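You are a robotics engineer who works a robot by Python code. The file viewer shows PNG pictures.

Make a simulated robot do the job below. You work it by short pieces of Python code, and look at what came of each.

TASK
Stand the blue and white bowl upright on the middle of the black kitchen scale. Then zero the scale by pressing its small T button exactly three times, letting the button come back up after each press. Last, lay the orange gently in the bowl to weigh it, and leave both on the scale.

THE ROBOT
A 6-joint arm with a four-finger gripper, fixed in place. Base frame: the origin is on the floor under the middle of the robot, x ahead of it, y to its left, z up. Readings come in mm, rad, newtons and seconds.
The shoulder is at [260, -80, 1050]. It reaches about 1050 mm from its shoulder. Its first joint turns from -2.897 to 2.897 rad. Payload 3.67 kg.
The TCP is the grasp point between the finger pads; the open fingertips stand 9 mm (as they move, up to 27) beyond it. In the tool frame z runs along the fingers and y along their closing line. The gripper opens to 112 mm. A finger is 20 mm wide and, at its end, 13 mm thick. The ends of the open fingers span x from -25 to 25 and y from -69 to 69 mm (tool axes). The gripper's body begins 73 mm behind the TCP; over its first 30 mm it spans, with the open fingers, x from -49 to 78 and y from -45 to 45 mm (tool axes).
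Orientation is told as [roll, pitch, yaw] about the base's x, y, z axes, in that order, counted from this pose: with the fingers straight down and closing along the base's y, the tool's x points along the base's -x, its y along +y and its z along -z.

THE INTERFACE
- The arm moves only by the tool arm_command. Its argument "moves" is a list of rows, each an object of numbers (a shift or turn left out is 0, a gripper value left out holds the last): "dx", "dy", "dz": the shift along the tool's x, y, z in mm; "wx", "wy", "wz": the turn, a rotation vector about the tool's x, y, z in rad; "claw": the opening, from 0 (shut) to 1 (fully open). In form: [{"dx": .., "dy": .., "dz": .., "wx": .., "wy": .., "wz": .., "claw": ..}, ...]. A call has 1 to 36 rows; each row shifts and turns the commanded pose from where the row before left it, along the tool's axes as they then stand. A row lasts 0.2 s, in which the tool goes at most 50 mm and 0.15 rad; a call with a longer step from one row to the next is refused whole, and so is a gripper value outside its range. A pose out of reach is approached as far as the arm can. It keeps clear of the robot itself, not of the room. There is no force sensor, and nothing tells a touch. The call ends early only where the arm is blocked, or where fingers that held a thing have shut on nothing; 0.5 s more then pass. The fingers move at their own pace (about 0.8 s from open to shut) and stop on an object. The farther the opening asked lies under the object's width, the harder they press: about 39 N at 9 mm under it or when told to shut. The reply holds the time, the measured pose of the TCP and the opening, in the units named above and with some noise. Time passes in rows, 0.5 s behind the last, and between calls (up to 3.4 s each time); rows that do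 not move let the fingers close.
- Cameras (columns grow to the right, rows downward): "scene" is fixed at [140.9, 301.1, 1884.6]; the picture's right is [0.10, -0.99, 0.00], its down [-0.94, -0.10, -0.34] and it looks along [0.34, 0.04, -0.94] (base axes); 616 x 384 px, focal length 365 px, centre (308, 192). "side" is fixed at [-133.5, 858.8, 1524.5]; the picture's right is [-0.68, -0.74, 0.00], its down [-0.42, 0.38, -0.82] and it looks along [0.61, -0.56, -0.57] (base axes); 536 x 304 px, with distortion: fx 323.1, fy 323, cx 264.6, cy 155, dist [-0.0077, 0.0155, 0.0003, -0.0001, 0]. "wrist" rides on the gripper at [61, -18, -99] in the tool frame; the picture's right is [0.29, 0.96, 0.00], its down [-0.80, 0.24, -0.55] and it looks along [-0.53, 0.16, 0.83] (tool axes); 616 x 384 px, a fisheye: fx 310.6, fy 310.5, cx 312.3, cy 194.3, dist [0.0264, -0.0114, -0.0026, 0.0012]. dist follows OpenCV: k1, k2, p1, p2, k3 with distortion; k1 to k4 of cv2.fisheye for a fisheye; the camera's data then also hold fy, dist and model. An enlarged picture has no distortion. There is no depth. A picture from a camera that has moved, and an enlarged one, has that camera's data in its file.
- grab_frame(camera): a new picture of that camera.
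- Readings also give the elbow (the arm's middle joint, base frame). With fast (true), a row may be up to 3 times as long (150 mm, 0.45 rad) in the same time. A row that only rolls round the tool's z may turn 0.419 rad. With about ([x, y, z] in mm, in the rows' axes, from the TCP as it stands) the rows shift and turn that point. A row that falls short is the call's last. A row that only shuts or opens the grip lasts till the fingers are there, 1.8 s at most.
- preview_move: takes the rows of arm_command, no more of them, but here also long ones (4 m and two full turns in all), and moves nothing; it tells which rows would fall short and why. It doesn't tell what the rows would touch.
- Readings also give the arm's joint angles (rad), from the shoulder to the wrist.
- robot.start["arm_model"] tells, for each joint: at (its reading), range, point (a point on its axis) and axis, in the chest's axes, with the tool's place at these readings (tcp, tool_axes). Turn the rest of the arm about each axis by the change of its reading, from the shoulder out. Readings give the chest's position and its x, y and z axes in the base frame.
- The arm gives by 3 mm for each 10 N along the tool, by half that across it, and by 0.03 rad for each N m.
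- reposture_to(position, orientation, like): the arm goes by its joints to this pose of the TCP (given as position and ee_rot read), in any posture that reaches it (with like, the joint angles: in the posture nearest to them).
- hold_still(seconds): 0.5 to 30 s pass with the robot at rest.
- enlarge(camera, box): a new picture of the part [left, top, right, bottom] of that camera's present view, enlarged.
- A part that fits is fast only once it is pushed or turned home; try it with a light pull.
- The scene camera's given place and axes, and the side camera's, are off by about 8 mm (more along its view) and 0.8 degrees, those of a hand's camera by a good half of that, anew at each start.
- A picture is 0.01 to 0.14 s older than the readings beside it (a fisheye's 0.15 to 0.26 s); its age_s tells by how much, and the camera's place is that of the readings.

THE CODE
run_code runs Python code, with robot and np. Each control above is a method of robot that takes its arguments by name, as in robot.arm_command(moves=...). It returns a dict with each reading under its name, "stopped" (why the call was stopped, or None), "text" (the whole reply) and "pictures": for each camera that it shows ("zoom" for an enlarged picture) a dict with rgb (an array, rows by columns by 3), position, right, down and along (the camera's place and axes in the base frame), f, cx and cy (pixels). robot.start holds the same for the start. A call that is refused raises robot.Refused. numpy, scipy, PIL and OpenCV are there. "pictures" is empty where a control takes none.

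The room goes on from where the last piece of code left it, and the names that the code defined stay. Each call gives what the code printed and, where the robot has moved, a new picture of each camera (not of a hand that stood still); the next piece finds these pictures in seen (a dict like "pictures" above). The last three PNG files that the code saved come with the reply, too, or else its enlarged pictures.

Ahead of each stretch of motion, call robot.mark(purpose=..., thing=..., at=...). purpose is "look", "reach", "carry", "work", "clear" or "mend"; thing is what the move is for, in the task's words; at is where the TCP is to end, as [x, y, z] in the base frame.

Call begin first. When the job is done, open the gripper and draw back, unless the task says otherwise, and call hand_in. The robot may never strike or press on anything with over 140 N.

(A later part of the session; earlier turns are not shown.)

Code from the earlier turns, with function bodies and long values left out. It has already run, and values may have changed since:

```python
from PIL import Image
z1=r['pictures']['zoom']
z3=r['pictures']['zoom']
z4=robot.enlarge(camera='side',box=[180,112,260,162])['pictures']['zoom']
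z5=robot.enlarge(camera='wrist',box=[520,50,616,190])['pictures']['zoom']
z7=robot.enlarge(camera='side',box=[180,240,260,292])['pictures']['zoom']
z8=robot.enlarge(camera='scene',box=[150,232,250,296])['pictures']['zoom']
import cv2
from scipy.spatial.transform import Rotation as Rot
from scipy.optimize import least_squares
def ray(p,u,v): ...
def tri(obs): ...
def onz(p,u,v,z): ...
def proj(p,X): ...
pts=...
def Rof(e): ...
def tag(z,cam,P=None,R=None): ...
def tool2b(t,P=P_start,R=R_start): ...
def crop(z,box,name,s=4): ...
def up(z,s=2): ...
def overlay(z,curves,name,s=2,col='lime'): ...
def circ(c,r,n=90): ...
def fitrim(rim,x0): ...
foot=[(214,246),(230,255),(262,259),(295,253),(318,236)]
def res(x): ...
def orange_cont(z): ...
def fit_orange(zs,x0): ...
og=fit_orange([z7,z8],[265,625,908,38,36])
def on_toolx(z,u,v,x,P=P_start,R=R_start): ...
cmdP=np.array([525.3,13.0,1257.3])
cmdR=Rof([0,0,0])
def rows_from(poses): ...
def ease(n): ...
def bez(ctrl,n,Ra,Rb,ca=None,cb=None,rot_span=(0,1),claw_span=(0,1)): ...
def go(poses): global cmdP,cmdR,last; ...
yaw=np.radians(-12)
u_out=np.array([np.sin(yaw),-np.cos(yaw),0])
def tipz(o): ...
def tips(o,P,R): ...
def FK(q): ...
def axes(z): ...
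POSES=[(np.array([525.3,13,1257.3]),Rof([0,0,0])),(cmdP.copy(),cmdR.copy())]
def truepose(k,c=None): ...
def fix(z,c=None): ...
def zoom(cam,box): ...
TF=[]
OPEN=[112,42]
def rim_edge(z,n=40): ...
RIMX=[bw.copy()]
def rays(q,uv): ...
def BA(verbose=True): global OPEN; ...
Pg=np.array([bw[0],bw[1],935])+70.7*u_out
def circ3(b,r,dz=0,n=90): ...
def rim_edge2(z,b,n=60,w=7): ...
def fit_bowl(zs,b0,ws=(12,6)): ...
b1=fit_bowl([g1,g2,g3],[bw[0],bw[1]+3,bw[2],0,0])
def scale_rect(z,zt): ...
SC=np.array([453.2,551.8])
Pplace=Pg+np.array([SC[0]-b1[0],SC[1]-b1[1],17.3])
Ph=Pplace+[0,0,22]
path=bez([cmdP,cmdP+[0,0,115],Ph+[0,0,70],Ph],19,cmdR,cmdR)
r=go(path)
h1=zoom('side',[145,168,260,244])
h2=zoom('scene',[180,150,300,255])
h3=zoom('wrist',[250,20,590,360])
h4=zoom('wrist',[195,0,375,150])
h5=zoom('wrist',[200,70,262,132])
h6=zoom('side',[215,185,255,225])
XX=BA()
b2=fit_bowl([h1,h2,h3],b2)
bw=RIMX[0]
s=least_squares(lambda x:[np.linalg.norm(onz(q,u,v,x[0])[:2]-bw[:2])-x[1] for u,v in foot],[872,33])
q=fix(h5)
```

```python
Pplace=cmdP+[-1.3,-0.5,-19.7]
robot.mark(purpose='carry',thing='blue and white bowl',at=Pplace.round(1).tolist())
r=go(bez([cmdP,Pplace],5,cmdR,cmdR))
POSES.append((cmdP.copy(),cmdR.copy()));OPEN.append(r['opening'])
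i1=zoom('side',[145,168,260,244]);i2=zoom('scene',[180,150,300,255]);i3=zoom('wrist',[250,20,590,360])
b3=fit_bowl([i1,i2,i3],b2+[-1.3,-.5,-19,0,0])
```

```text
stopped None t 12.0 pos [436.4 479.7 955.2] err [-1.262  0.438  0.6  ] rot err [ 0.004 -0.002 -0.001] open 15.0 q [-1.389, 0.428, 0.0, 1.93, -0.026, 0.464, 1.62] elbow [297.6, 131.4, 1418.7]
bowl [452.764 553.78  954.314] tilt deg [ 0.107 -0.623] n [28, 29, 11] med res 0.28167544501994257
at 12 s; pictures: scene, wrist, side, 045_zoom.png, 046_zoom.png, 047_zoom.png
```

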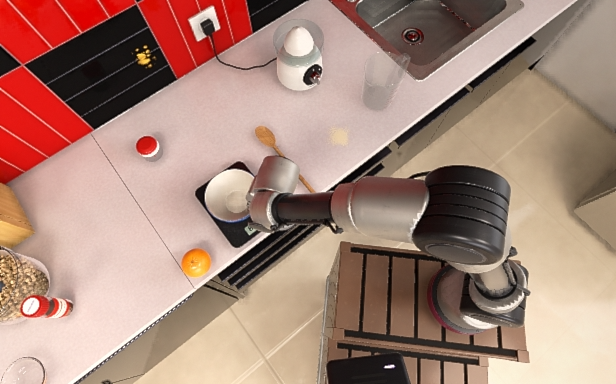

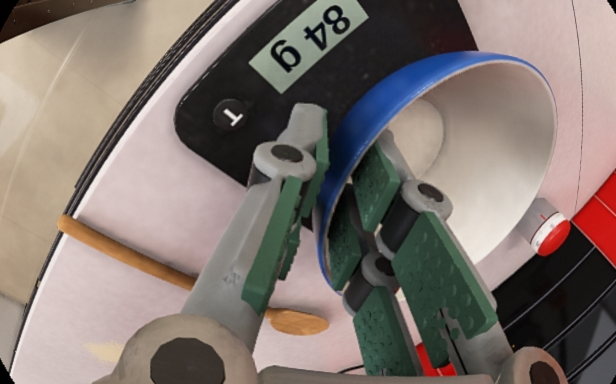

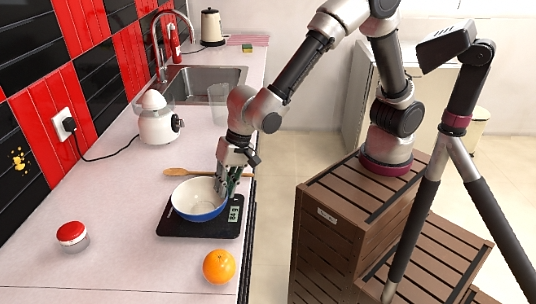

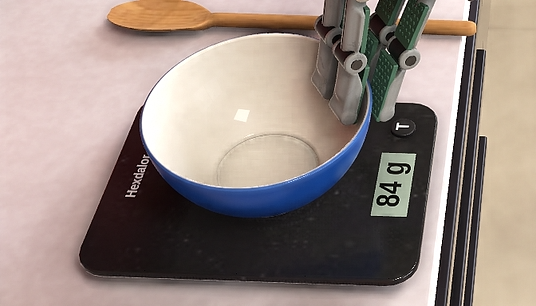

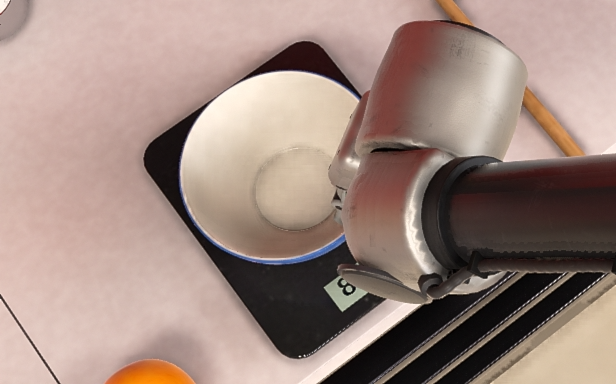

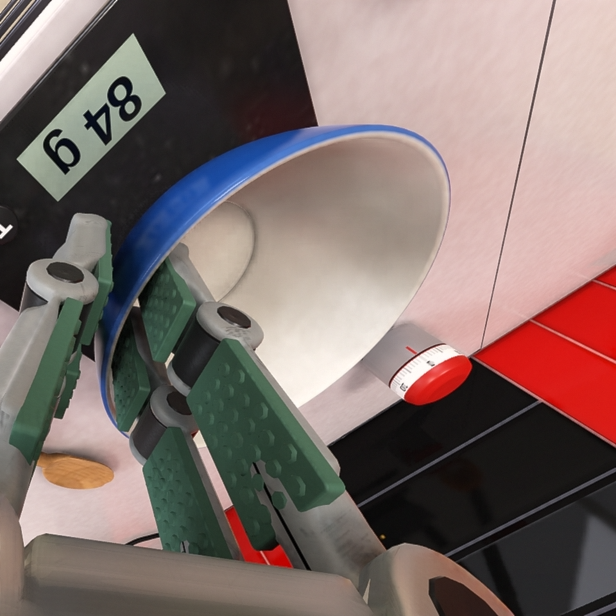

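```python
def finger_pts(o):
    out=[];tz=tipz(o)
    for sd in(-1,1):
        for x in(-25,-15,-5,5,15,25):
            for z in np.linspace(tz-45,tz,10):
                for y in(0,6.5,13): out.append([x,sd*(o/2+y),z])
            kn=np.array([o/2+12.5,tz-49.2]);pv=np.array([28.2,-77.6])
            for t in np.linspace(0,1,10):
                c=kn+t*(pv-kn)
                for y in(-12,8.5): out.append([x,sd*(c[0]+y),c[1]])
    return np.array(out)
prof=np.array([(73.3,-1.5),(71.3,-8),(68.5,-18),(64.5,-28),(61.5,-33),(57.7,-38),(53.3,-42),(47.5,-47),(41,-52),(33,-57),(32,-60),(0,-60)])
tt=np.linspace(0,len(prof)-1,200);PROF=np.stack([np.interp(tt,range(len(prof)),prof[:,i]) for i in(0,1)],1)
def clear_bowl(P,R,o,b):
    W=tool2b(finger_pts(o),P,R)-b[:3];rz=np.stack([np.hypot(W[:,0],W[:,1]),W[:,2]],1)
    return np.linalg.norm(rz[:,None]-PROF[None],axis=2).min()-2
def IK(P,R,q0):
    def res(q):
        p,r,_=FK(np.insert(q,2,0));return np.r_[p-P,300*Rot.from_matrix(r@R.T).as_rotvec()]
    return np.insert(least_squares(res,np.delete(q0,2)).x,2,0)
Rp=Rof([np.radians(12),np.radians(-10),yaw]);print(Rp)
AIM=np.array([20,-6.,tipz(0)]);Tb=XX['T']
Ptouch=Tb-Rp@AIM;Phov=Ptouch+[0,0,10]
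print(Ptouch,IK(Ptouch,Rp,last['joint angles']))
A=cmdP.copy()
ctrl=[A,A-75*cmdR[:,2],Phov+[0,0,95]+26*u_out,Phov+[0,0,45]+12*u_out,Phov]
path=bez(ctrl,18,cmdR,Rp,rot_span=(.25,.95))
cl=[.27]*7+[.14]+[0.]*10
path=[(p,r,c) for (p,r,_),c in zip(path,cl)]
for p,r,c in path: print(p,c,[round(clear_bowl(p,r,o,b3),1) for o in(30,15,0)])
```

```text
[[-0.963  0.168  0.209]
 [ 0.205  0.964  0.168]
 [-0.174  0.205 -0.963]]
[446.755 450.467 917.806] [-1.422  0.473  0.     2.037 -0.416  0.464  1.971]
[437.593 478.927 955.645] 0.27 [np.float64(5.7), np.float64(-1.2), np.float64(-1.9)]
[437.393 477.904 958.741] 0.27 [np.float64(5.9), np.float64(-1.1), np.float64(-1.9)]
[437.098 476.135 963.763] 0.27 [np.float64(5.7), np.float64(-1.3), np.float64(-1.8)]
[436.761 473.524 970.505] 0.27 [np.float64(5.2), np.float64(-1.7), np.float64(-1.8)]
[436.464 469.922 978.663] 0.27 [np.float64(5.2), np.float64(1.5), np.float64(2.7)]
[436.327 465.099 987.802] 0.27 [np.float64(12.3), np.float64(10.7), np.float64(12.2)]
[436.555 458.614 997.205] 0.27 [np.float64(21.2), np.float64(21.2), np.float64(23.0)]
[ 437.73   449.254 1004.685] 0.14 [np.float64(29.8), np.float64(30.5), np.float64(32.2)]
[440.558 440.437 998.578] 0.0 [np.float64(25.2), np.float64(26.6), np.float64(30.6)]
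[442.393 439.165 986.257] 0.0 [np.float64(13.1), np.float64(16.9), np.float64(23.2)]
[443.64  440.174 974.18 ] 0.0 [np.float64(4.1), np.float64(11.4), np.float64(19.1)]
[444.566 442.043 962.936] 0.0 [np.float64(4.7), np.float64(12.2), np.float64(19.7)]
[445.273 444.186 952.848] 0.0 [np.float64(5.0), np.float64(12.5), np.float64(20.1)]
[445.818 446.256 944.185] 0.0 [np.float64(4.9), np.float64(12.4), np.float64(20.0)]
[446.229 448.03  937.179] 0.0 [np.float64(4.8), np.float64(10.8), np.float64(17.2)]
[446.52  449.366 932.024] 0.0 [np.float64(2.1), np.float64(6.6), np.float64(13.6)]
[446.696 450.19  928.869] 0.0 [np.float64(-1.1), np.float64(4.6), np.float64(12.1)]
[446.755 450.467 927.806] 0.0 [np.float64(-1.8), np.float64(4.1), np.float64(11.8)]
at 12 s; pictures: none, as the robot has not moved
```

```python
robot.mark(purpose='clear',thing='blue and white bowl',at=cmdP.round(1).tolist())
r=go([(cmdP.copy(),cmdR.copy(),0.28)])
if r['opening']>26:
    robot.mark(purpose='reach',thing='T button',at=Ptouch.round(1).tolist())
    path=bez(ctrl,16,cmdR,Rp,rot_span=(.25,.95))
    cl=[.28]*6+[0.]*10
    r=go([(p,rr,c) for (p,rr,_),c in zip(path,cl)])
    POSES.append((cmdP.copy(),cmdR.copy()));OPEN.append(r['opening'])
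    j1=zoom('side',[145,168,260,244]);j2=zoom('side',[215,175,255,225]);j3=zoom('wrist',[250,50,410,210])
```

```text
stopped None t 12.7 pos [436.6 479.6 955.6] err [-1.062  0.338  1.   ] rot err [ 0.005 -0.    -0.001] open 31.3 q [-1.388, 0.429, 0.0, 1.927, -0.021, 0.468, 1.614] elbow [298.2, 129.3, 1418.7]
stopped None t 16.1 pos [445.2 450.3 930.2] err [-1.555 -0.167  2.394] rot err [0.004 0.001 0.002] open 0.0 q [-1.426, 0.45, 0.0, 2.032, -0.398, 0.489, 1.953] elbow [292.0, 136.1, 1415.9]
at 16 s; pictures: scene, wrist, side, 051_zoom.png, 052_zoom.png, 053_zoom.png
```

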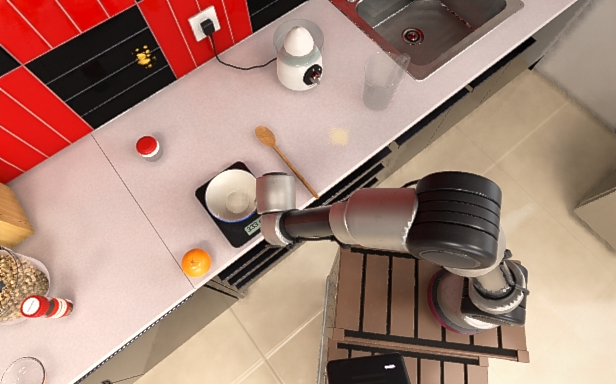

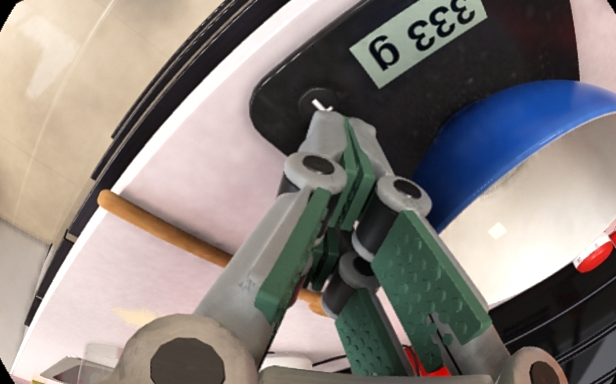

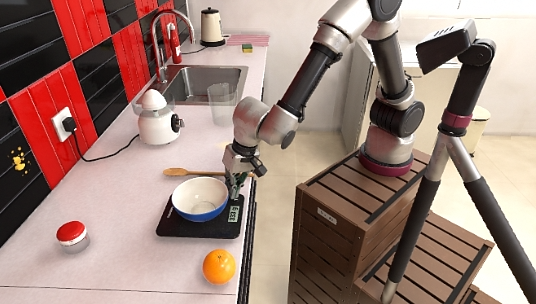

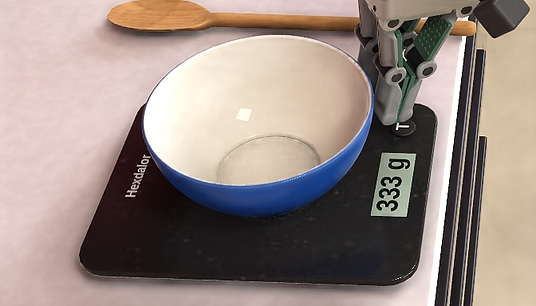

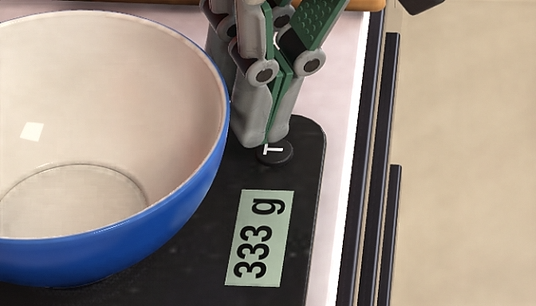

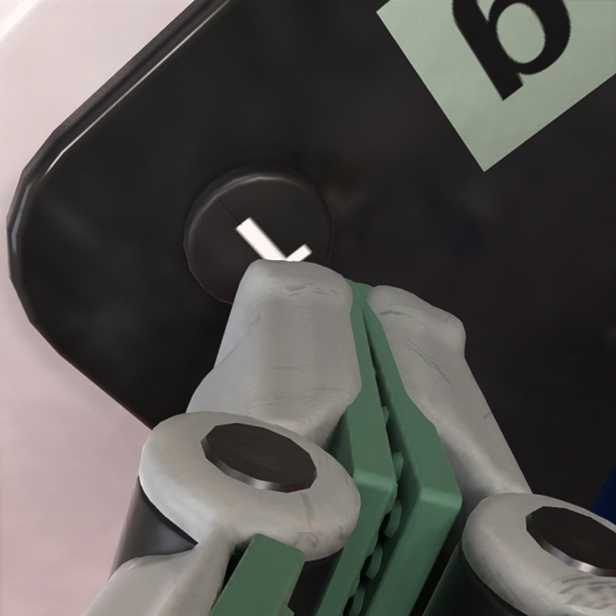

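```python
k=len(POSES)-1
pts['d_no'].append((j3,377,12));pts['d_ni'].append((j3,484,171));pts['T'].append((j3,266.5,245.5))
TF.append((j2,k,'tip',1,25,np.array([268,144.]),1.5));TF.append((j3,k,'tip',1,25,np.array([360,282.]),3));TF.append((j3,k,'tip',-1,25,np.array([360,282.]),3))
TF.append((j2,k,'kn',1,26,np.array([264,76.]),1.5));TF.append((j2,k,'kn',-1,26,np.array([312,66.]),1.5))
XX=BA()
Pk,Rk=truepose(k)
print('aim-button',tool2b(AIM,Pk,Rk)-XX['T'])
for t in ([25,0,24.3],[25,-13,24.3],[22,-9,23.5],[5,-9,23.5],[-5,-9,23.5]): print(t,tool2b(t,Pk,Rk)-XX['T'])
j4=zoom('scene',[180,150,300,255])
b4=fit_bowl([j1,j4],b3)
```

```text
tool wrist 0 -1 5 [-0.8 -2.2]
tool wrist 0 -1 -25 [-0.6 -3.7]
tool wrist 0 1 25 [ 3.6 -0.4]
tool side 5 1 25 [-5.  -1.3]
tool wrist 5 1 25 [-3.   0.1]
tool side 5 1 26 [-0.7 -2.2]
tool side 5 -1 26 [-0.9 -2.2]
rim scene -0.05 0.12
rim side -0.15 0.65
rim wrist 0.08 0.59
rim wrist 0.24 0.1
T [431.  452.4 889.4] [[0.1, 0.9], [-0.9, 0.8], [0.6, -1.6], [0.4, -0.7], [0.6, 0.7], [-1.1, 3.1]]
d_ni [422.3 477.9 886.5] [[-1.3, -0.0], [1.4, 0.1], [-0.5, -0.6], [-1.3, -0.1], [1.2, 0.4], [1.5, 1.9]]
d_no [405.4 461.2 886.7] [[-0.0, -0.7], [0.5, 0.1], [-0.5, 0.4], [-0.7, 1.3], [0.2, 0.3], [0.7, -0.7]]
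d_fo [362.9 503.5 886.8] [[1.0, 0.1], [-0.1, -0.3], [-0.1, -0.6], [-1.1, -0.5], [-0.7, 0.6]]
d_fi [380.1 520.5 886.7] [[0.6, 0.8], [0.3, -0.6], [-0.7, -1.0], [0.6, 0.2], [-0.4, 0.1]]
logo [516.7 616.3 886.7] [[-0.1, -0.1], [0.1, 0.1], [-0.3, 0.0]]
stem [266.6 626.5 938.4] [[0.1, 0.0], [-0.1, -0.1]]
st1 [ 831.9  856.2 1050.1] [[0.4, 0.1], [-0.5, 0.0], [-0.4, 0.4]]
st2 [ 815.7  872.8 1054.9] [[0.4, 0.3], [-0.4, -0.1], [-0.2, 0.6]]
st3 [821.1 867.3 983.1] [[0.5, 0.2], [-0.5, -0.3], [-0.2, -0.2]]
wc [860.5 831.7 870.9] [[-0.6, -0.3], [0.4, 0.4]]
sock [931.5 749.2 977.4] [[0.4, 0.3], [-0.3, -0.3]]
jtip [ 932.5  431.4 1066.9] [[-3.9, -1.4], [1.5, 2.4]]
drain [1290.2   19.   700.2] [[0.2, -0.2], [0.8, -0.8]]
sinkc [933.4  35.2 873.9] [[-1.1, -0.4], [0.5, 0.7], [0.2, 0.0]]
{'scene': array([-6.114, -0.576, 12.154,  0.01 , -0.01 , -0.004]), 'side': array([-3.366,  2.654, -4.929,  0.001,  0.004, -0.002]), 'wrist': array([-6.188, -5.604,  7.101, -0.002, -0.003,  0.005]), 'pose': array([[ 0.333, -0.197,  0.381, -0.001, -0.   ,  0.001],
       [-0.49 , -0.106, -0.55 , -0.   , -0.   , -0.   ],
       [-0.   ,  0.   , -0.   ,  0.   , -0.   ,  0.   ],
       [-0.335, -0.465, -0.371, -0.   ,  0.   ,  0.   ],
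       [-0.   ,  0.   , -0.   , -0.   , -0.   , -0.   ],
       [ 0.472,  0.673,  0.616,  0.   , -0.001, -0.   ]])} [111.96   39.388  14.5    15.     15.     -0.155] [[703.581 313.892 937.438  73.641]]
sd T [0.62  0.555 0.91 ]
aim-button [ 1.023  1.118 10.914]
[25, 0, 24.3] [-2.785  7.927 11.285]
[25, -13, 24.3] [-4.973 -4.606  8.615]
[22, -9, 23.5] [-1.579 -1.5   10.73 ]
[5, -9, 23.5] [14.793 -4.99  13.696]
[-5, -9, 23.5] [24.423 -7.043 15.44 ]
bowl [452.345 551.587 954.847] tilt deg [0.033 0.129] n [37, 38] med res 0.1549240812560697
at 16 s; pictures: 055_zoom.png
```

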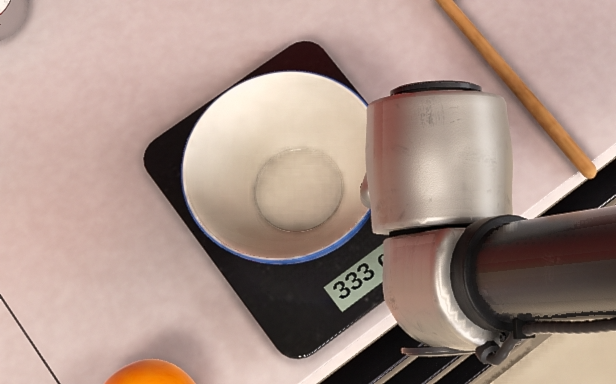

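```python
Pup=cmdP.copy();Pdown=cmdP+[0,0,-14.7]
robot.mark(purpose='work',thing='T button',at=Pdown.round(1).tolist())
r=go(bez([cmdP,Pdown],4,cmdR,cmdR))
POSES.append((cmdP.copy(),cmdR.copy()));OPEN.append(r['opening'])
k2=zoom('side',[215,175,255,225]);k3=zoom('wrist',[250,50,410,210])
```

```text
stopped None t 17.1 pos [445.8 451.6 917.1] err [-0.955  1.133  3.994] rot err [0.007 0.001 0.002] open 0.0 q [-1.424, 0.468, 0.0, 2.044, -0.419, 0.457, 1.974] elbow [290.9, 142.1, 1411.2]
at 17 s; pictures: scene, wrist, side, 057_zoom.png, 058_zoom.png
```

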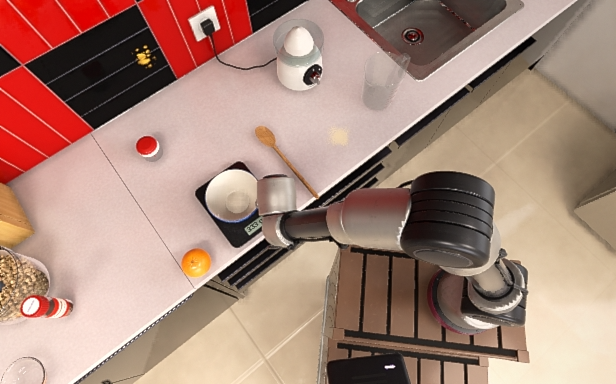

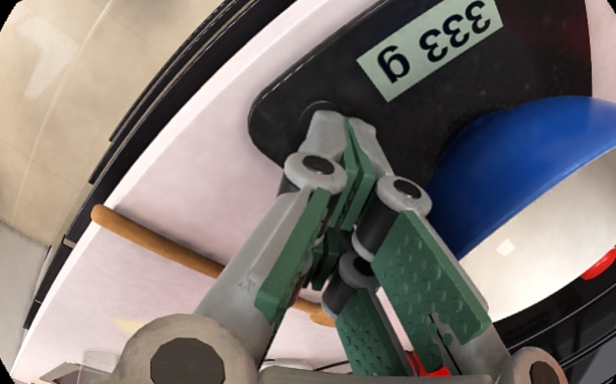

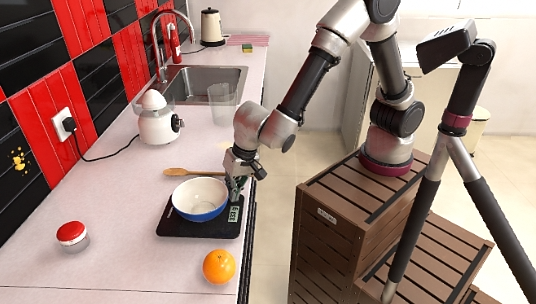

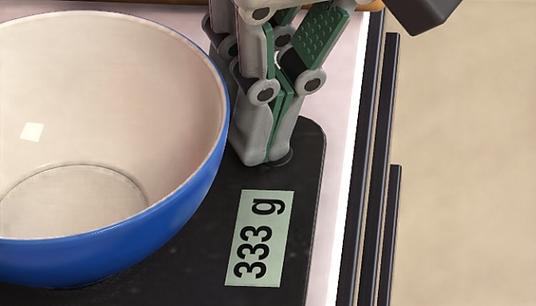

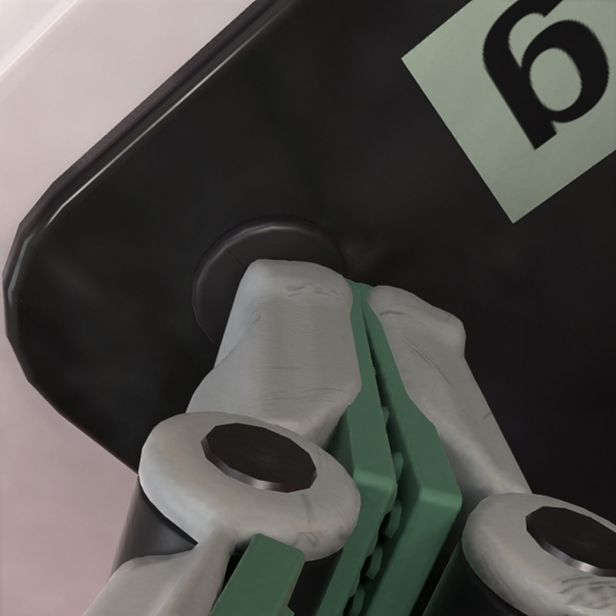

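```python
def strip(zs,box,name,s=8,gain=3.0):
    ims=[]
    for z in zs:
        a=z['rgb'][box[1]:box[3],box[0]:box[2]].astype(float);a=255*np.clip(a*gain/255,0,1)
        ims.append(cv2.resize(a.astype(np.uint8),None,fx=s,fy=s,interpolation=cv2.INTER_CUBIC))
    Image.fromarray(np.concatenate(ims,1)).save(name)
strip([j2,k2],(235,120,305,180),'a.png',9)
strip([j3,k3],(170,150,370,350),'b.png',3)
def shift(za,zb,box):
    T=za['rgb'][box[1]:box[3],box[0]:box[2]];m=cv2.matchTemplate(cv2.resize(zb['rgb'],None,fx=4,fy=4),cv2.resize(T,None,fx=4,fy=4),cv2.TM_CCOEFF_NORMED)
    _,v,_,l=cv2.minMaxLoc(m);return l[0]/4-box[0],l[1]/4-box[1],v
print(shift(j2,k2,(245,95,290,140)),shift(j2,k2,(245,55,325,90)))
print('px per mm down',proj(fix(j2),XX['T']+[0,0,9])-proj(fix(j2),XX['T']+[0,0,10]))
```

```text
(1.0, 18.0, 0.9786653518676758) (1.0, 19.25, 0.9929376840591431)
px per mm down [[0.099 1.6  ]]
at 17 s; pictures: a.png, b.png
```

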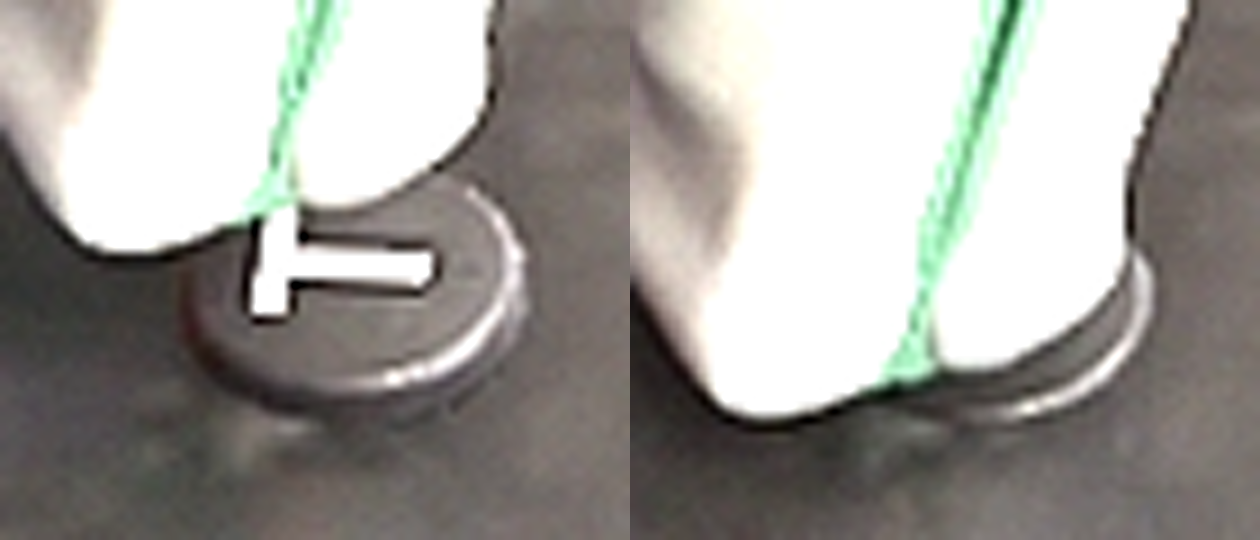

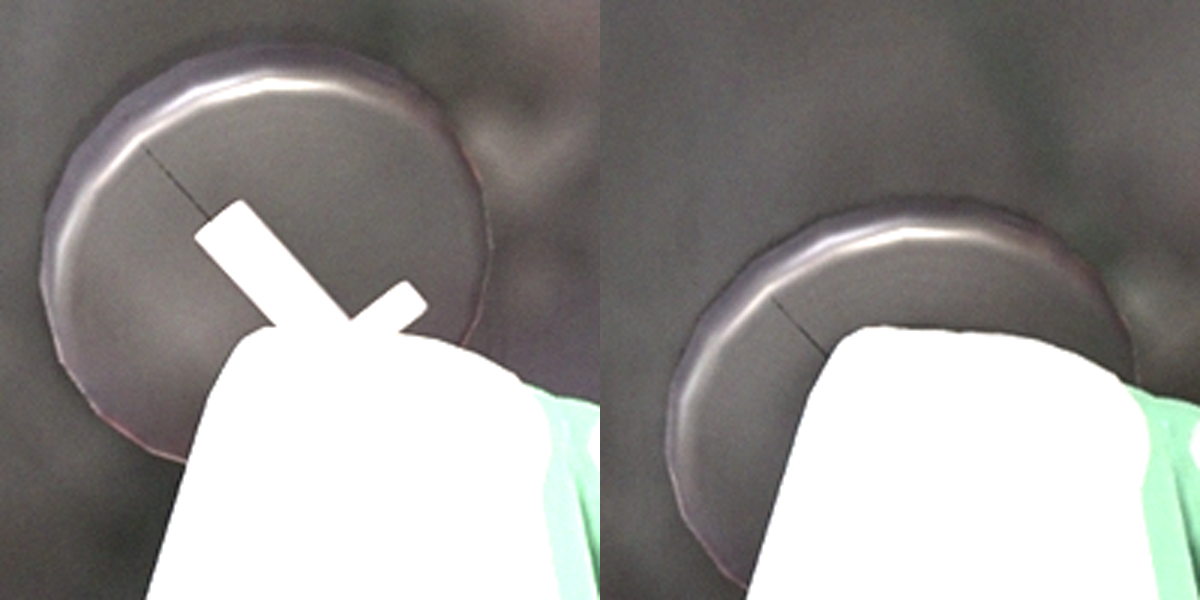

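```python
Pdown2=Pdown+[0,0,-2.2]
robot.mark(purpose='work',thing='T button',at=Pdown2.round(1).tolist())
r=go([(Pdown2,cmdR.copy(),None)])
k4=zoom('side',[215,175,255,225]);k5=zoom('wrist',[250,50,410,210])
strip([j2,k2,k4],(245,125,305,180),'a.png',8)
strip([j3,k3,k5],(170,150,370,350),'b.png',2)
print(shift(k2,k4,(245,113,290,158)),shift(k2,k4,(245,74,325,109)))
```

```text
stopped None t 17.5 pos [445.9 451.5 917. ] err [-0.855  1.033  6.094] rot err [0.008 0.003 0.004] open 0.0 q [-1.422, 0.468, 0.0, 2.042, -0.414, 0.456, 1.969] elbow [295.9, 145.8, 1410.7]
(0.0, 0.0, 0.9972034096717834) (0.0, 0.0, 0.998284101486206)
at 18 s; pictures: scene, wrist, side, a.png, b.png
```

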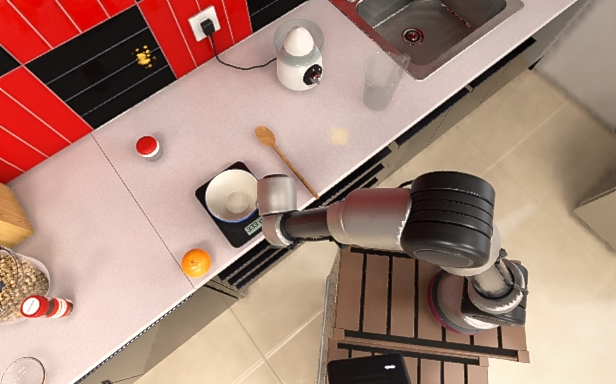

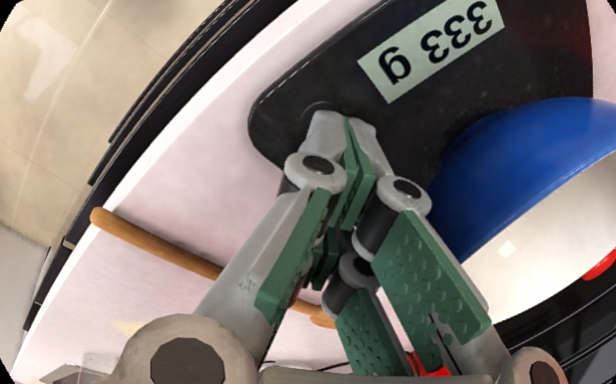

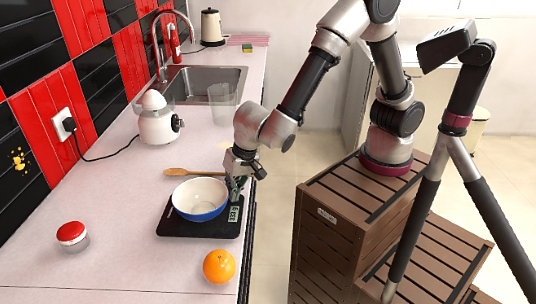

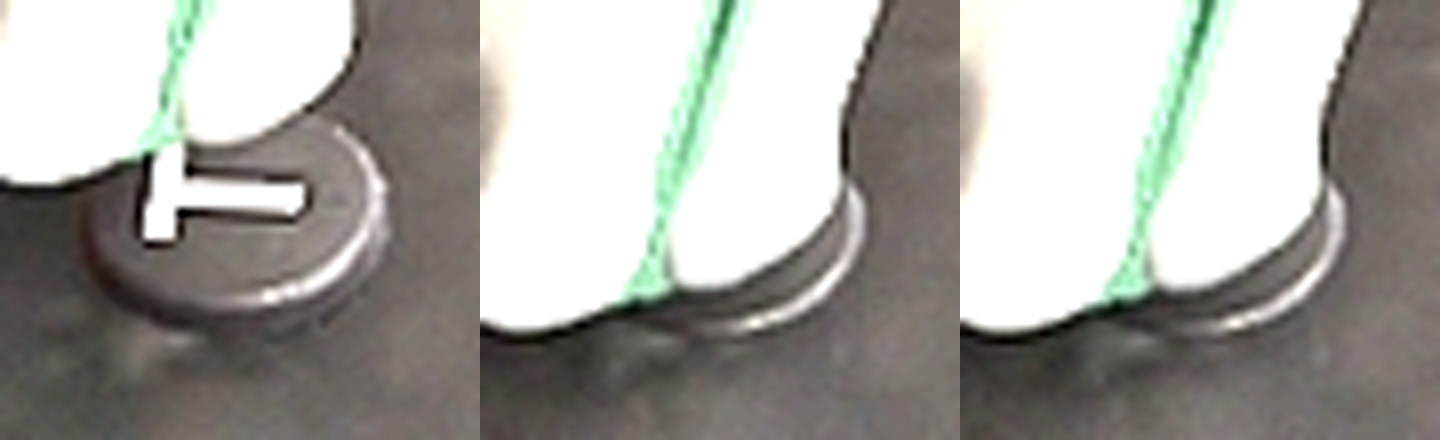

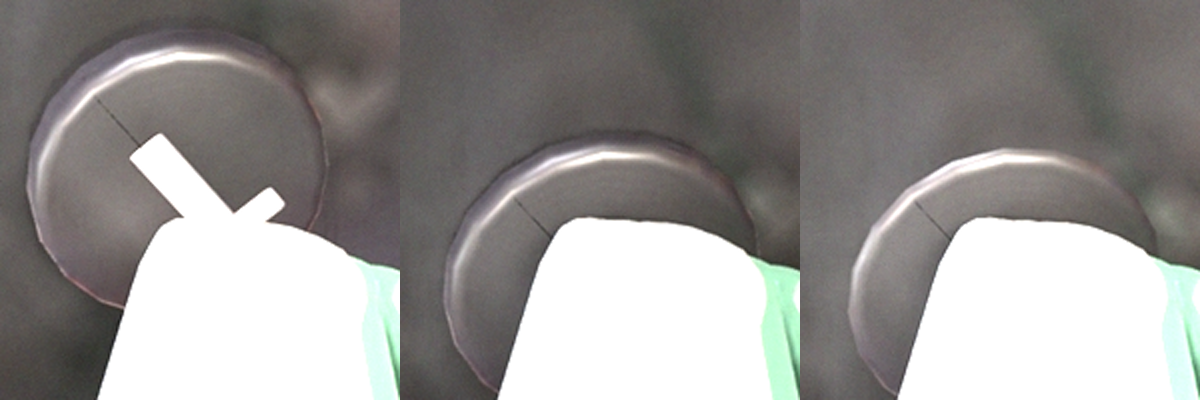

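```python
Pup2=Pup+[0,0,-1.5]
robot.mark(purpose='work',thing='T button',at=Pup2.round(1).tolist())
r=go(bez([cmdP,Pup2],3,cmdR,cmdR))
k6=zoom('side',[215,175,255,225]);k7=zoom('wrist',[250,50,410,210])
strip([j2,k4,k6],(245,125,305,180),'a.png',8);up(k6,1).save('b.png')
```

```text
stopped None t 18.5 pos [444.5 451.4 927.4] err [-2.255  0.933  1.094] rot err [ 0.    -0.002  0.001] open 0.0 q [-1.429, 0.452, 0.0, 2.032, -0.407, 0.49, 1.962] elbow [289.3, 141.1, 1415.8]
at 19 s; pictures: scene, wrist, side, a.png, b.png
```

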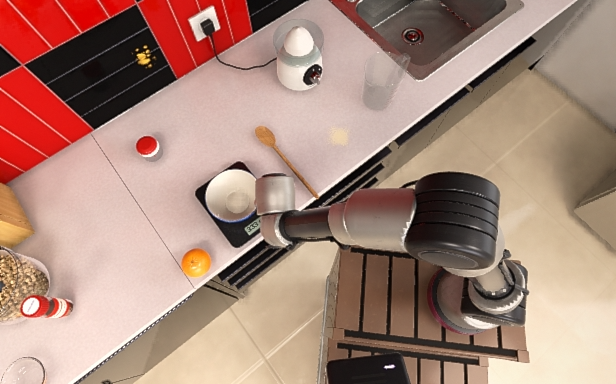

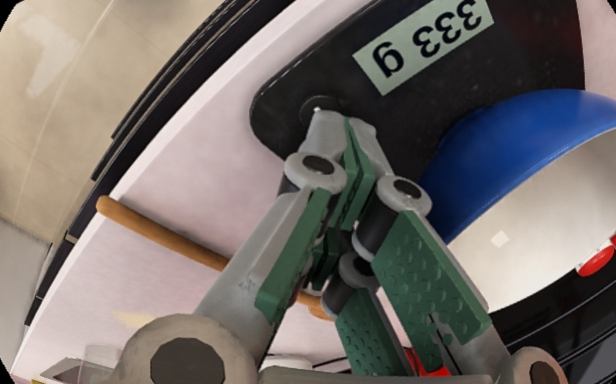

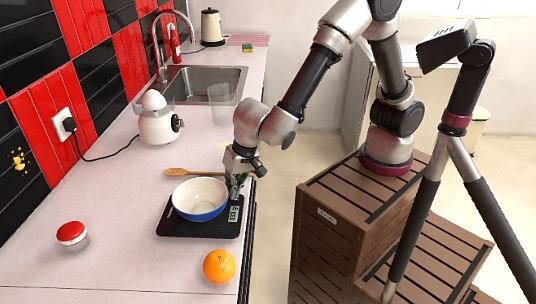

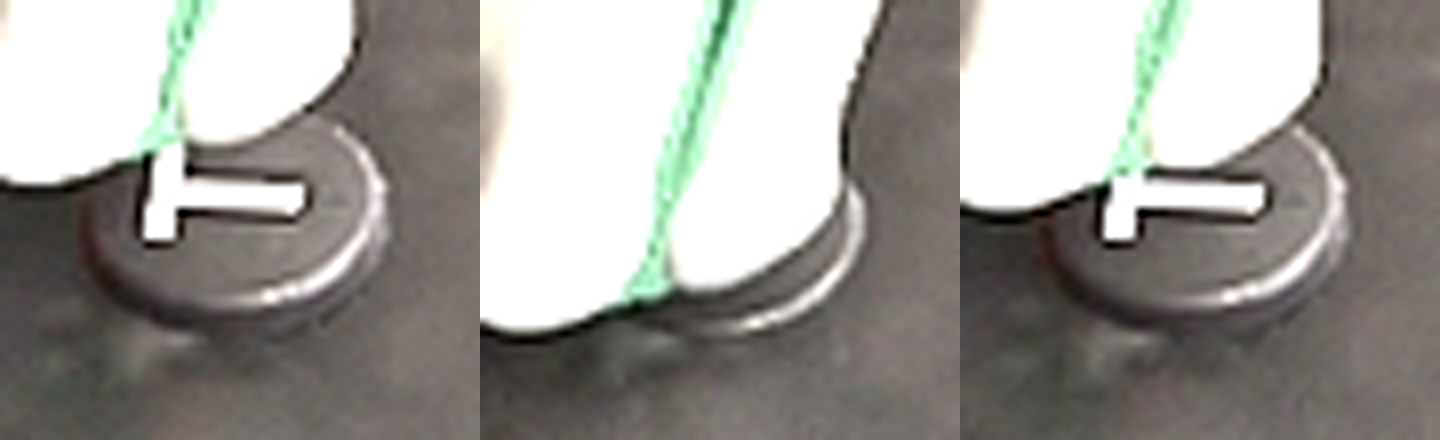

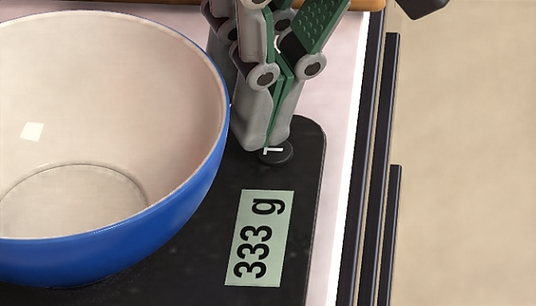

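```python
Pd=Pdown+[0,0,-1.0]
robot.mark(purpose='work',thing='T button',at=Pd.round(1).tolist())
r=go(bez([cmdP,Pd],4,cmdR,cmdR))
k8=zoom('side',[215,175,255,225])
robot.mark(purpose='work',thing='T button',at=Pup2.round(1).tolist())
r=go(bez([cmdP,Pup2],3,cmdR,cmdR))
k9=zoom('side',[215,175,255,225])
strip([k4,k8,k9],(245,125,305,180),'a.png',8);strip([k8,k9],(180,60,360,300),'b.png',2,1)
```

```text
stopped None t 19.5 pos [445.7 451.2 917.3] err [-1.055  0.733  5.194] rot err [0.005 0.001 0.003] open 0.0 q [-1.426, 0.469, 0.0, 2.04, -0.422, 0.463, 1.979] elbow [291.7, 144.5, 1411.4]
stopped None t 20.4 pos [445.6 451.7 928.6] err [-1.155  1.233  2.294] rot err [-0.001 -0.001  0.002] open 0.0 q [-1.429, 0.456, 0.0, 2.03, -0.407, 0.489, 1.962] elbow [292.7, 141.3, 1408.9]
at 20 s; pictures: scene, wrist, side, a.png, b.png
```

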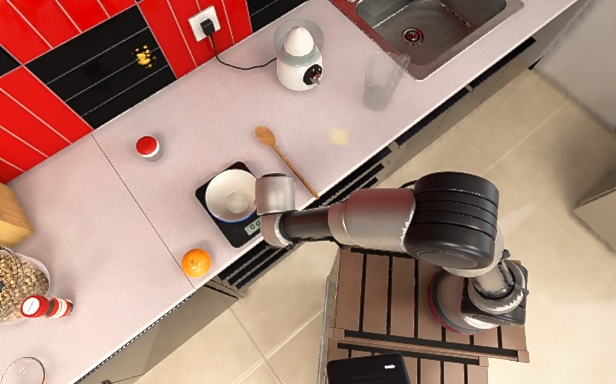

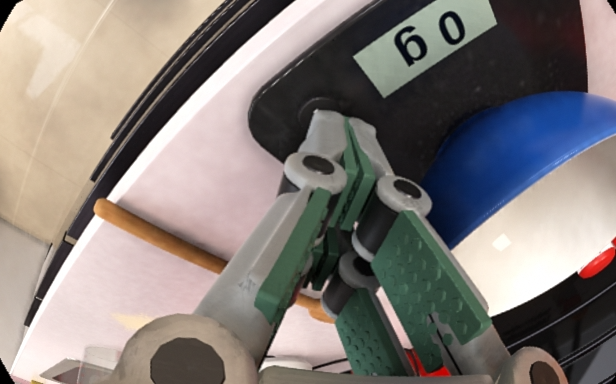

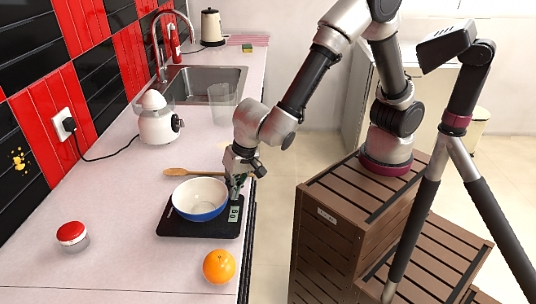

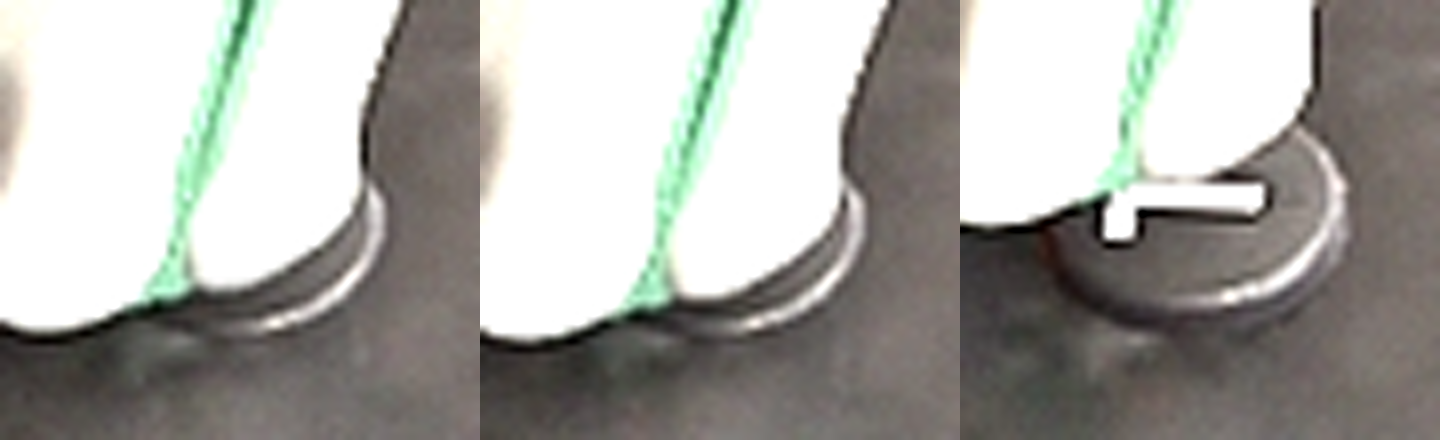

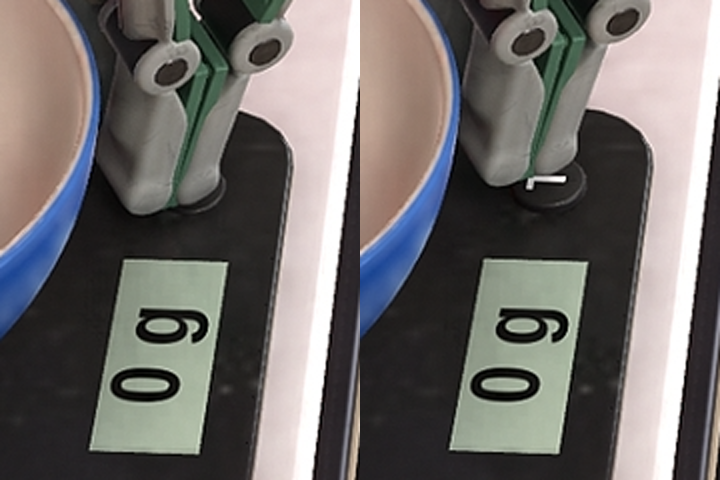

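```python
og=fit_orange([z7,z8],og)
Ro=Rof([0,0,yaw])
Po=np.array([og[0],og[1],905-9+tipz(72)]);Popre=Po+[0,0,62]
ctrl=[Pup2,Pup2+[0,0,115]+24*u_out,Popre+[0,0,105],Popre]
pathO=bez(ctrl,17,cmdR,Ro,rot_span=(.2,.9))
clO=[0.]*6+[.3,.6]+[.92]*9
pathO=[(p,rr,c) for (p,rr,_),c in zip(pathO,clO)]
for p,rr,c in pathO: print(p,c,[round(float(clear_bowl(p,rr,o,b4)),1) for o in(0,50,103)])
qo=IK(Po,Ro,last['joint angles']);print(qo,FK(qo)[2])
robot.mark(purpose='work',thing='T button',at=Pd.round(1).tolist())
r=go(bez([cmdP,Pd],4,cmdR,cmdR))
k10=zoom('side',[215,175,255,225])
robot.mark(purpose='work',thing='T button',at=Pup2.round(1).tolist())
r=go(bez([cmdP,Pup2],3,cmdR,cmdR))
k11=zoom('side',[215,175,255,225])
strip([k4,k10,k11],(245,125,305,180),'a.png',8);strip([k10,k11],(180,60,360,300),'b.png',2,1)
```

```text
orange [269.553 628.    902.411  37.831  38.162] 1.0696704794888774
[446.596 449.93  929.152] 0.0 [10.2, -1.9, 1.5]
[445.701 448.847 937.636] 0.0 [14.6, -1.9, 4.1]
[442.85  448.824 951.334] 0.0 [14.5, -1.9, 9.1]
[436.442 452.176 968.792] 0.0 [8.7, -1.8, 21.9]
[425.555 460.643 987.414] 0.0 [10.1, 8.3, 32.7]
[ 410.545  474.339 1004.707] 0.0 [25.5, 25.0, 44.5]
[ 392.469  492.253 1019.195] 0.3 [40.3, 39.8, 55.6]
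[ 372.473  513.07  1030.168] 0.6 [51.6, 50.5, 67.7]
[ 351.624  535.491 1037.225] 0.92 [59.3, 58.1, 74.9]
[ 330.94   558.249 1040.032] 0.92 [65.7, 65.2, 81.1]
[ 311.465  580.045 1038.23 ] 0.92 [73.8, 73.2, 87.3]
[ 294.401  599.396 1031.456] 0.92 [82.9, 82.0, 93.1]
[ 281.26   614.454 1019.798] 0.92 [90.7, 89.4, 97.3]
[ 273.412  623.517 1005.269] 0.92 [94.9, 93.3, 98.4]
[270.295 627.136 992.146] 0.92 [96.1, 94.4, 97.5]
[269.599 627.947 983.617] 0.92 [96.2, 94.4, 96.4]
[269.553 628.    980.717] 0.92 [96.1, 94.4, 96.0]
[-1.655  0.877  0.     1.165  0.001  1.099  1.864] [[ 260.2    -80.     900.   ]
 [ 260.058  -80.007 1050.   ]
 [ 251.764   17.396 1131.334]
 [ 230.338  270.293 1290.307]
 [ 219.927  395.224 1271.319]
 [ 269.718  627.977 1155.217]
 [ 269.641  628.015 1085.217]]
stopped None t 21.4 pos [445.6 453.2 917.7] err [-1.155  2.733  5.594] rot err [0.001 0.001 0.005] open 0.0 q [-1.426, 0.471, 0.0, 2.035, -0.415, 0.468, 1.97] elbow [292.7, 146.4, 1413.0]
stopped None t 22.4 pos [445.8 451.5 927. ] err [-0.955  1.033  0.694] rot err [-0.001 -0.001  0.002] open 0.0 q [-1.428, 0.454, 0.0, 2.033, -0.408, 0.487, 1.963] elbow [293.5, 139.0, 1413.1]
at 22 s; pictures: scene, wrist, side, a.png, b.png
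```

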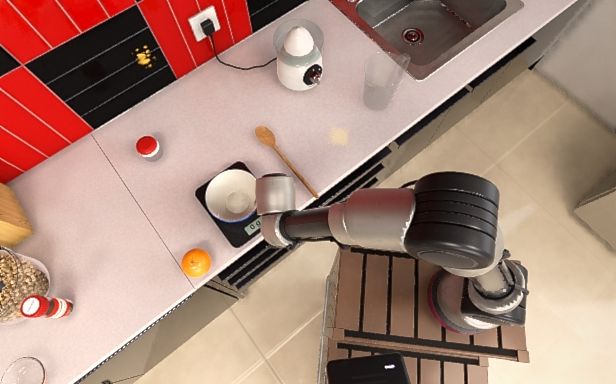

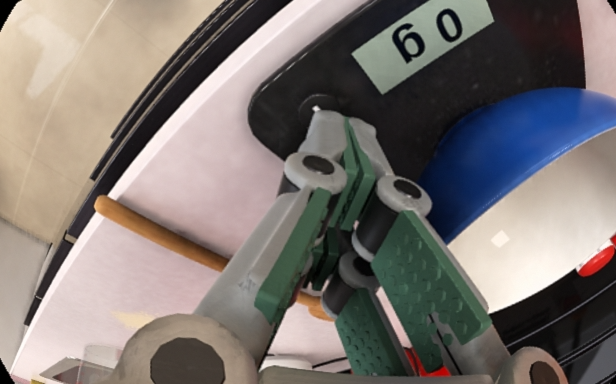

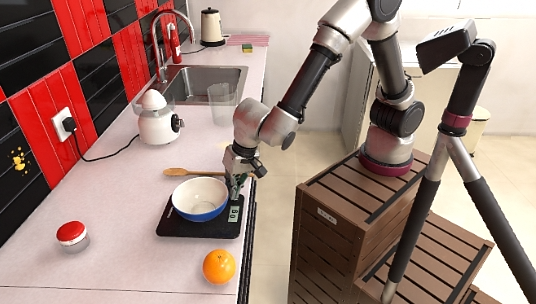

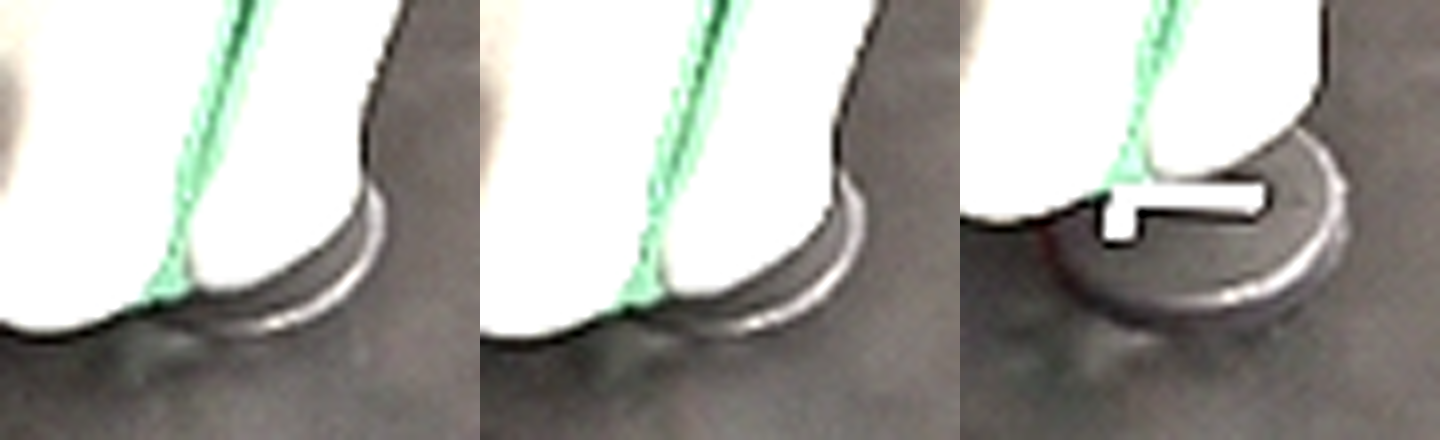

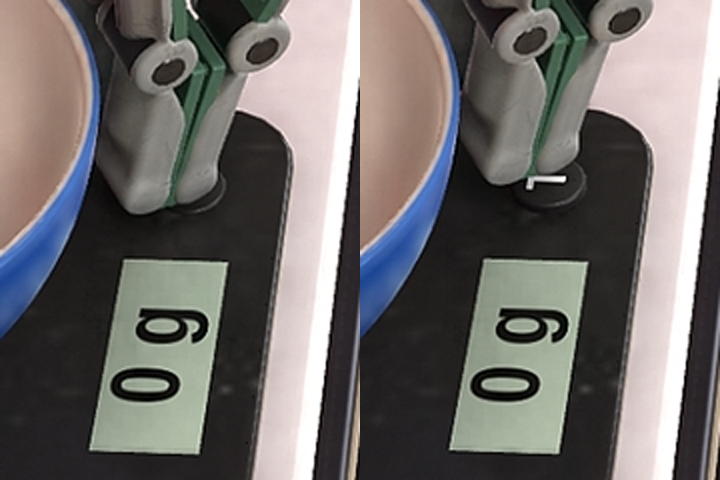

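```python
t1=zoom('side',[330,0,536,150]);t2=zoom('scene',[310,310,430,384]);t3=zoom('scene',[380,155,540,340])
```

```text
at 22 s; pictures: 078_zoom.png, 079_zoom.png, 080_zoom.png
```

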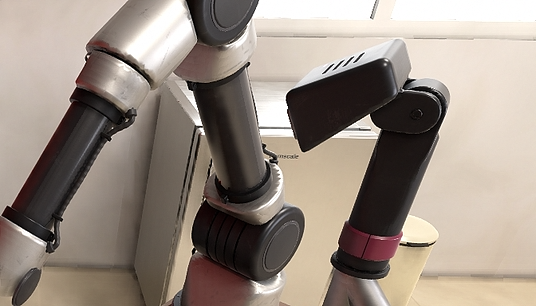

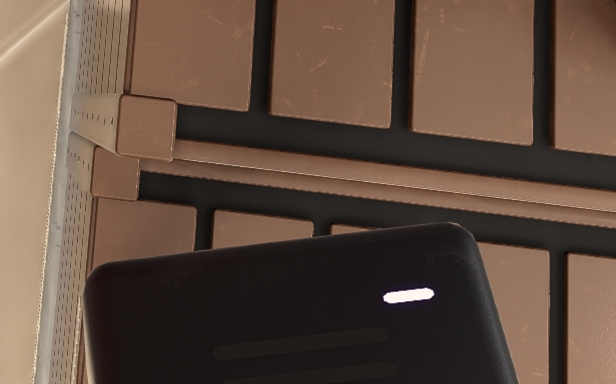

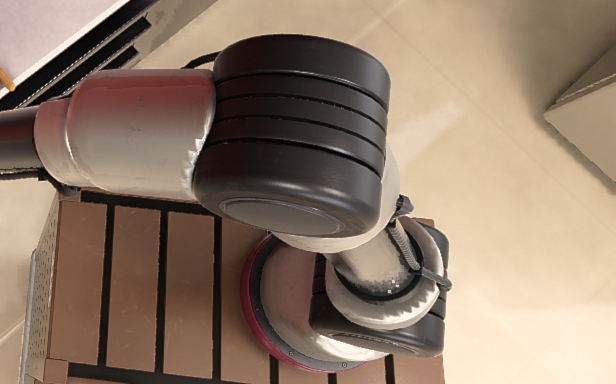

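```python
print('box corner',tri([(fix(t1),287,93),(fix(t2),90,270)]))
print('other',onz(fix(t2),462,224,1355))
pp=FK(last['joint angles'])[2];print('elbow',pp[3],'face',onz(fix(t3),282,215,pp[3][2]),tri([(fix(t1),228,5),(fix(t3),282,215)]))
q=np.array(last['joint angles'])
for p,rr,c in pathO[6::2]+[(Po,Ro,0)]:
    q=IK(p,rr,q);print(q,FK(q)[2][3],FK(q)[2][4])
print(robot.preview_move(moves=rows_from(pathO))['text'])
```

```text
box corner (array([ 106.046,  282.643, 1364.211]), [0.3, 0.3])
other [ 126.738  189.824 1355.   ]
elbow [ 291.218  139.77  1413.408] face [ 244.195  146.849 1413.408] (array([ 248.522,  143.169, 1400.589]), [1.8, 1.8])
[-1.521  0.413  0.     1.771 -0.21   0.83   1.849] [ 269.902  126.572 1422.247] [ 276.053  247.855 1385.786]
[-1.574  0.502  0.     1.55  -0.126  1.008  1.837] [ 258.898  159.243 1402.275] [ 258.598  284.416 1382.063]
[-1.617  0.627  0.     1.316 -0.06   1.159  1.845] [ 246.763  200.863 1369.805] [ 241.017  327.36  1363.295]
[-1.643  0.752  0.     1.128 -0.009  1.254  1.854] [ 236.85   238.185 1332.056] [ 227.822  364.65  1333.505]
[-1.654  0.812  0.     1.089  0.001  1.241  1.863] [ 232.039  254.011 1312.655] [ 221.624  380.371 1311.51 ]
[-1.655  0.822  0.     1.1    0.001  1.219  1.864] [ 231.491  256.719 1309.114] [ 220.961  383.016 1305.25 ]
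[-1.655  0.877  0.     1.165  0.001  1.099  1.864] [ 230.338  270.293 1290.307] [ 219.927  395.224 1271.319]
every row is in reach
at 22 s; pictures: scene, wrist, side
```

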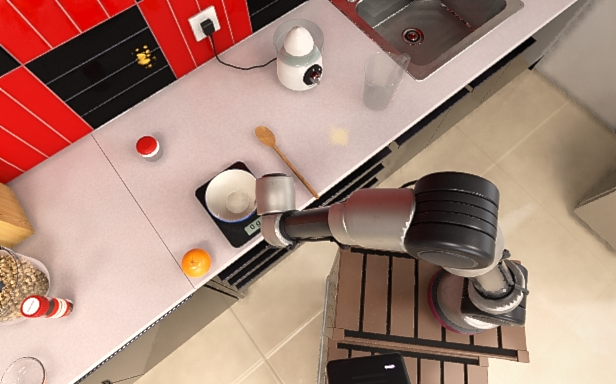

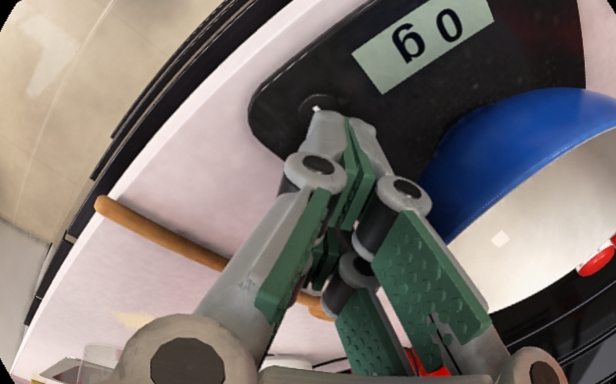

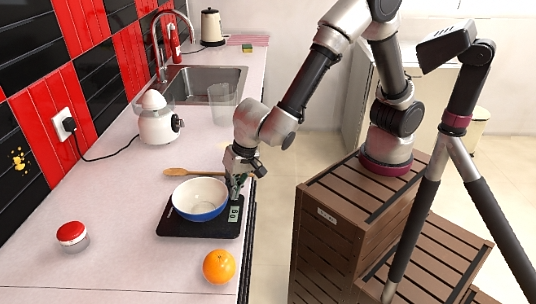

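```python
ctrl=[Pup2,Pup2+[0,0,130]+32*u_out,Popre+[0,0,90],Popre]
pathO=bez(ctrl,17,cmdR,Ro,rot_span=(.2,.9))
clO=[0.]*6+[.3,.6]+[.92]*9
pathO=[(p,rr,c) for (p,rr,_),c in zip(pathO,clO)]
print(min(clear_bowl(p,rr,0,b4) for p,rr,c in pathO))
robot.mark(purpose='reach',thing='orange',at=Po.round(1).tolist())
r=go(pathO)
POSES.append((cmdP.copy(),cmdR.copy()));OPEN.append(r['opening'])
m1=zoom('wrist',[255,20,425,190]);m2=zoom('side',[165,215,285,300])
```

```text
10.2659414283261
stopped None t 26.3 pos [267.9 629.8 982.4] err [-1.653  1.8    1.683] rot err [0.    0.002 0.002] open 103.1 q [-1.658, 0.819, 0.0, 1.1, 0.0, 1.222, 1.866] elbow [228.1, 256.8, 1310.8]
at 26 s; pictures: scene, wrist, side, 084_zoom.png, 085_zoom.png
```

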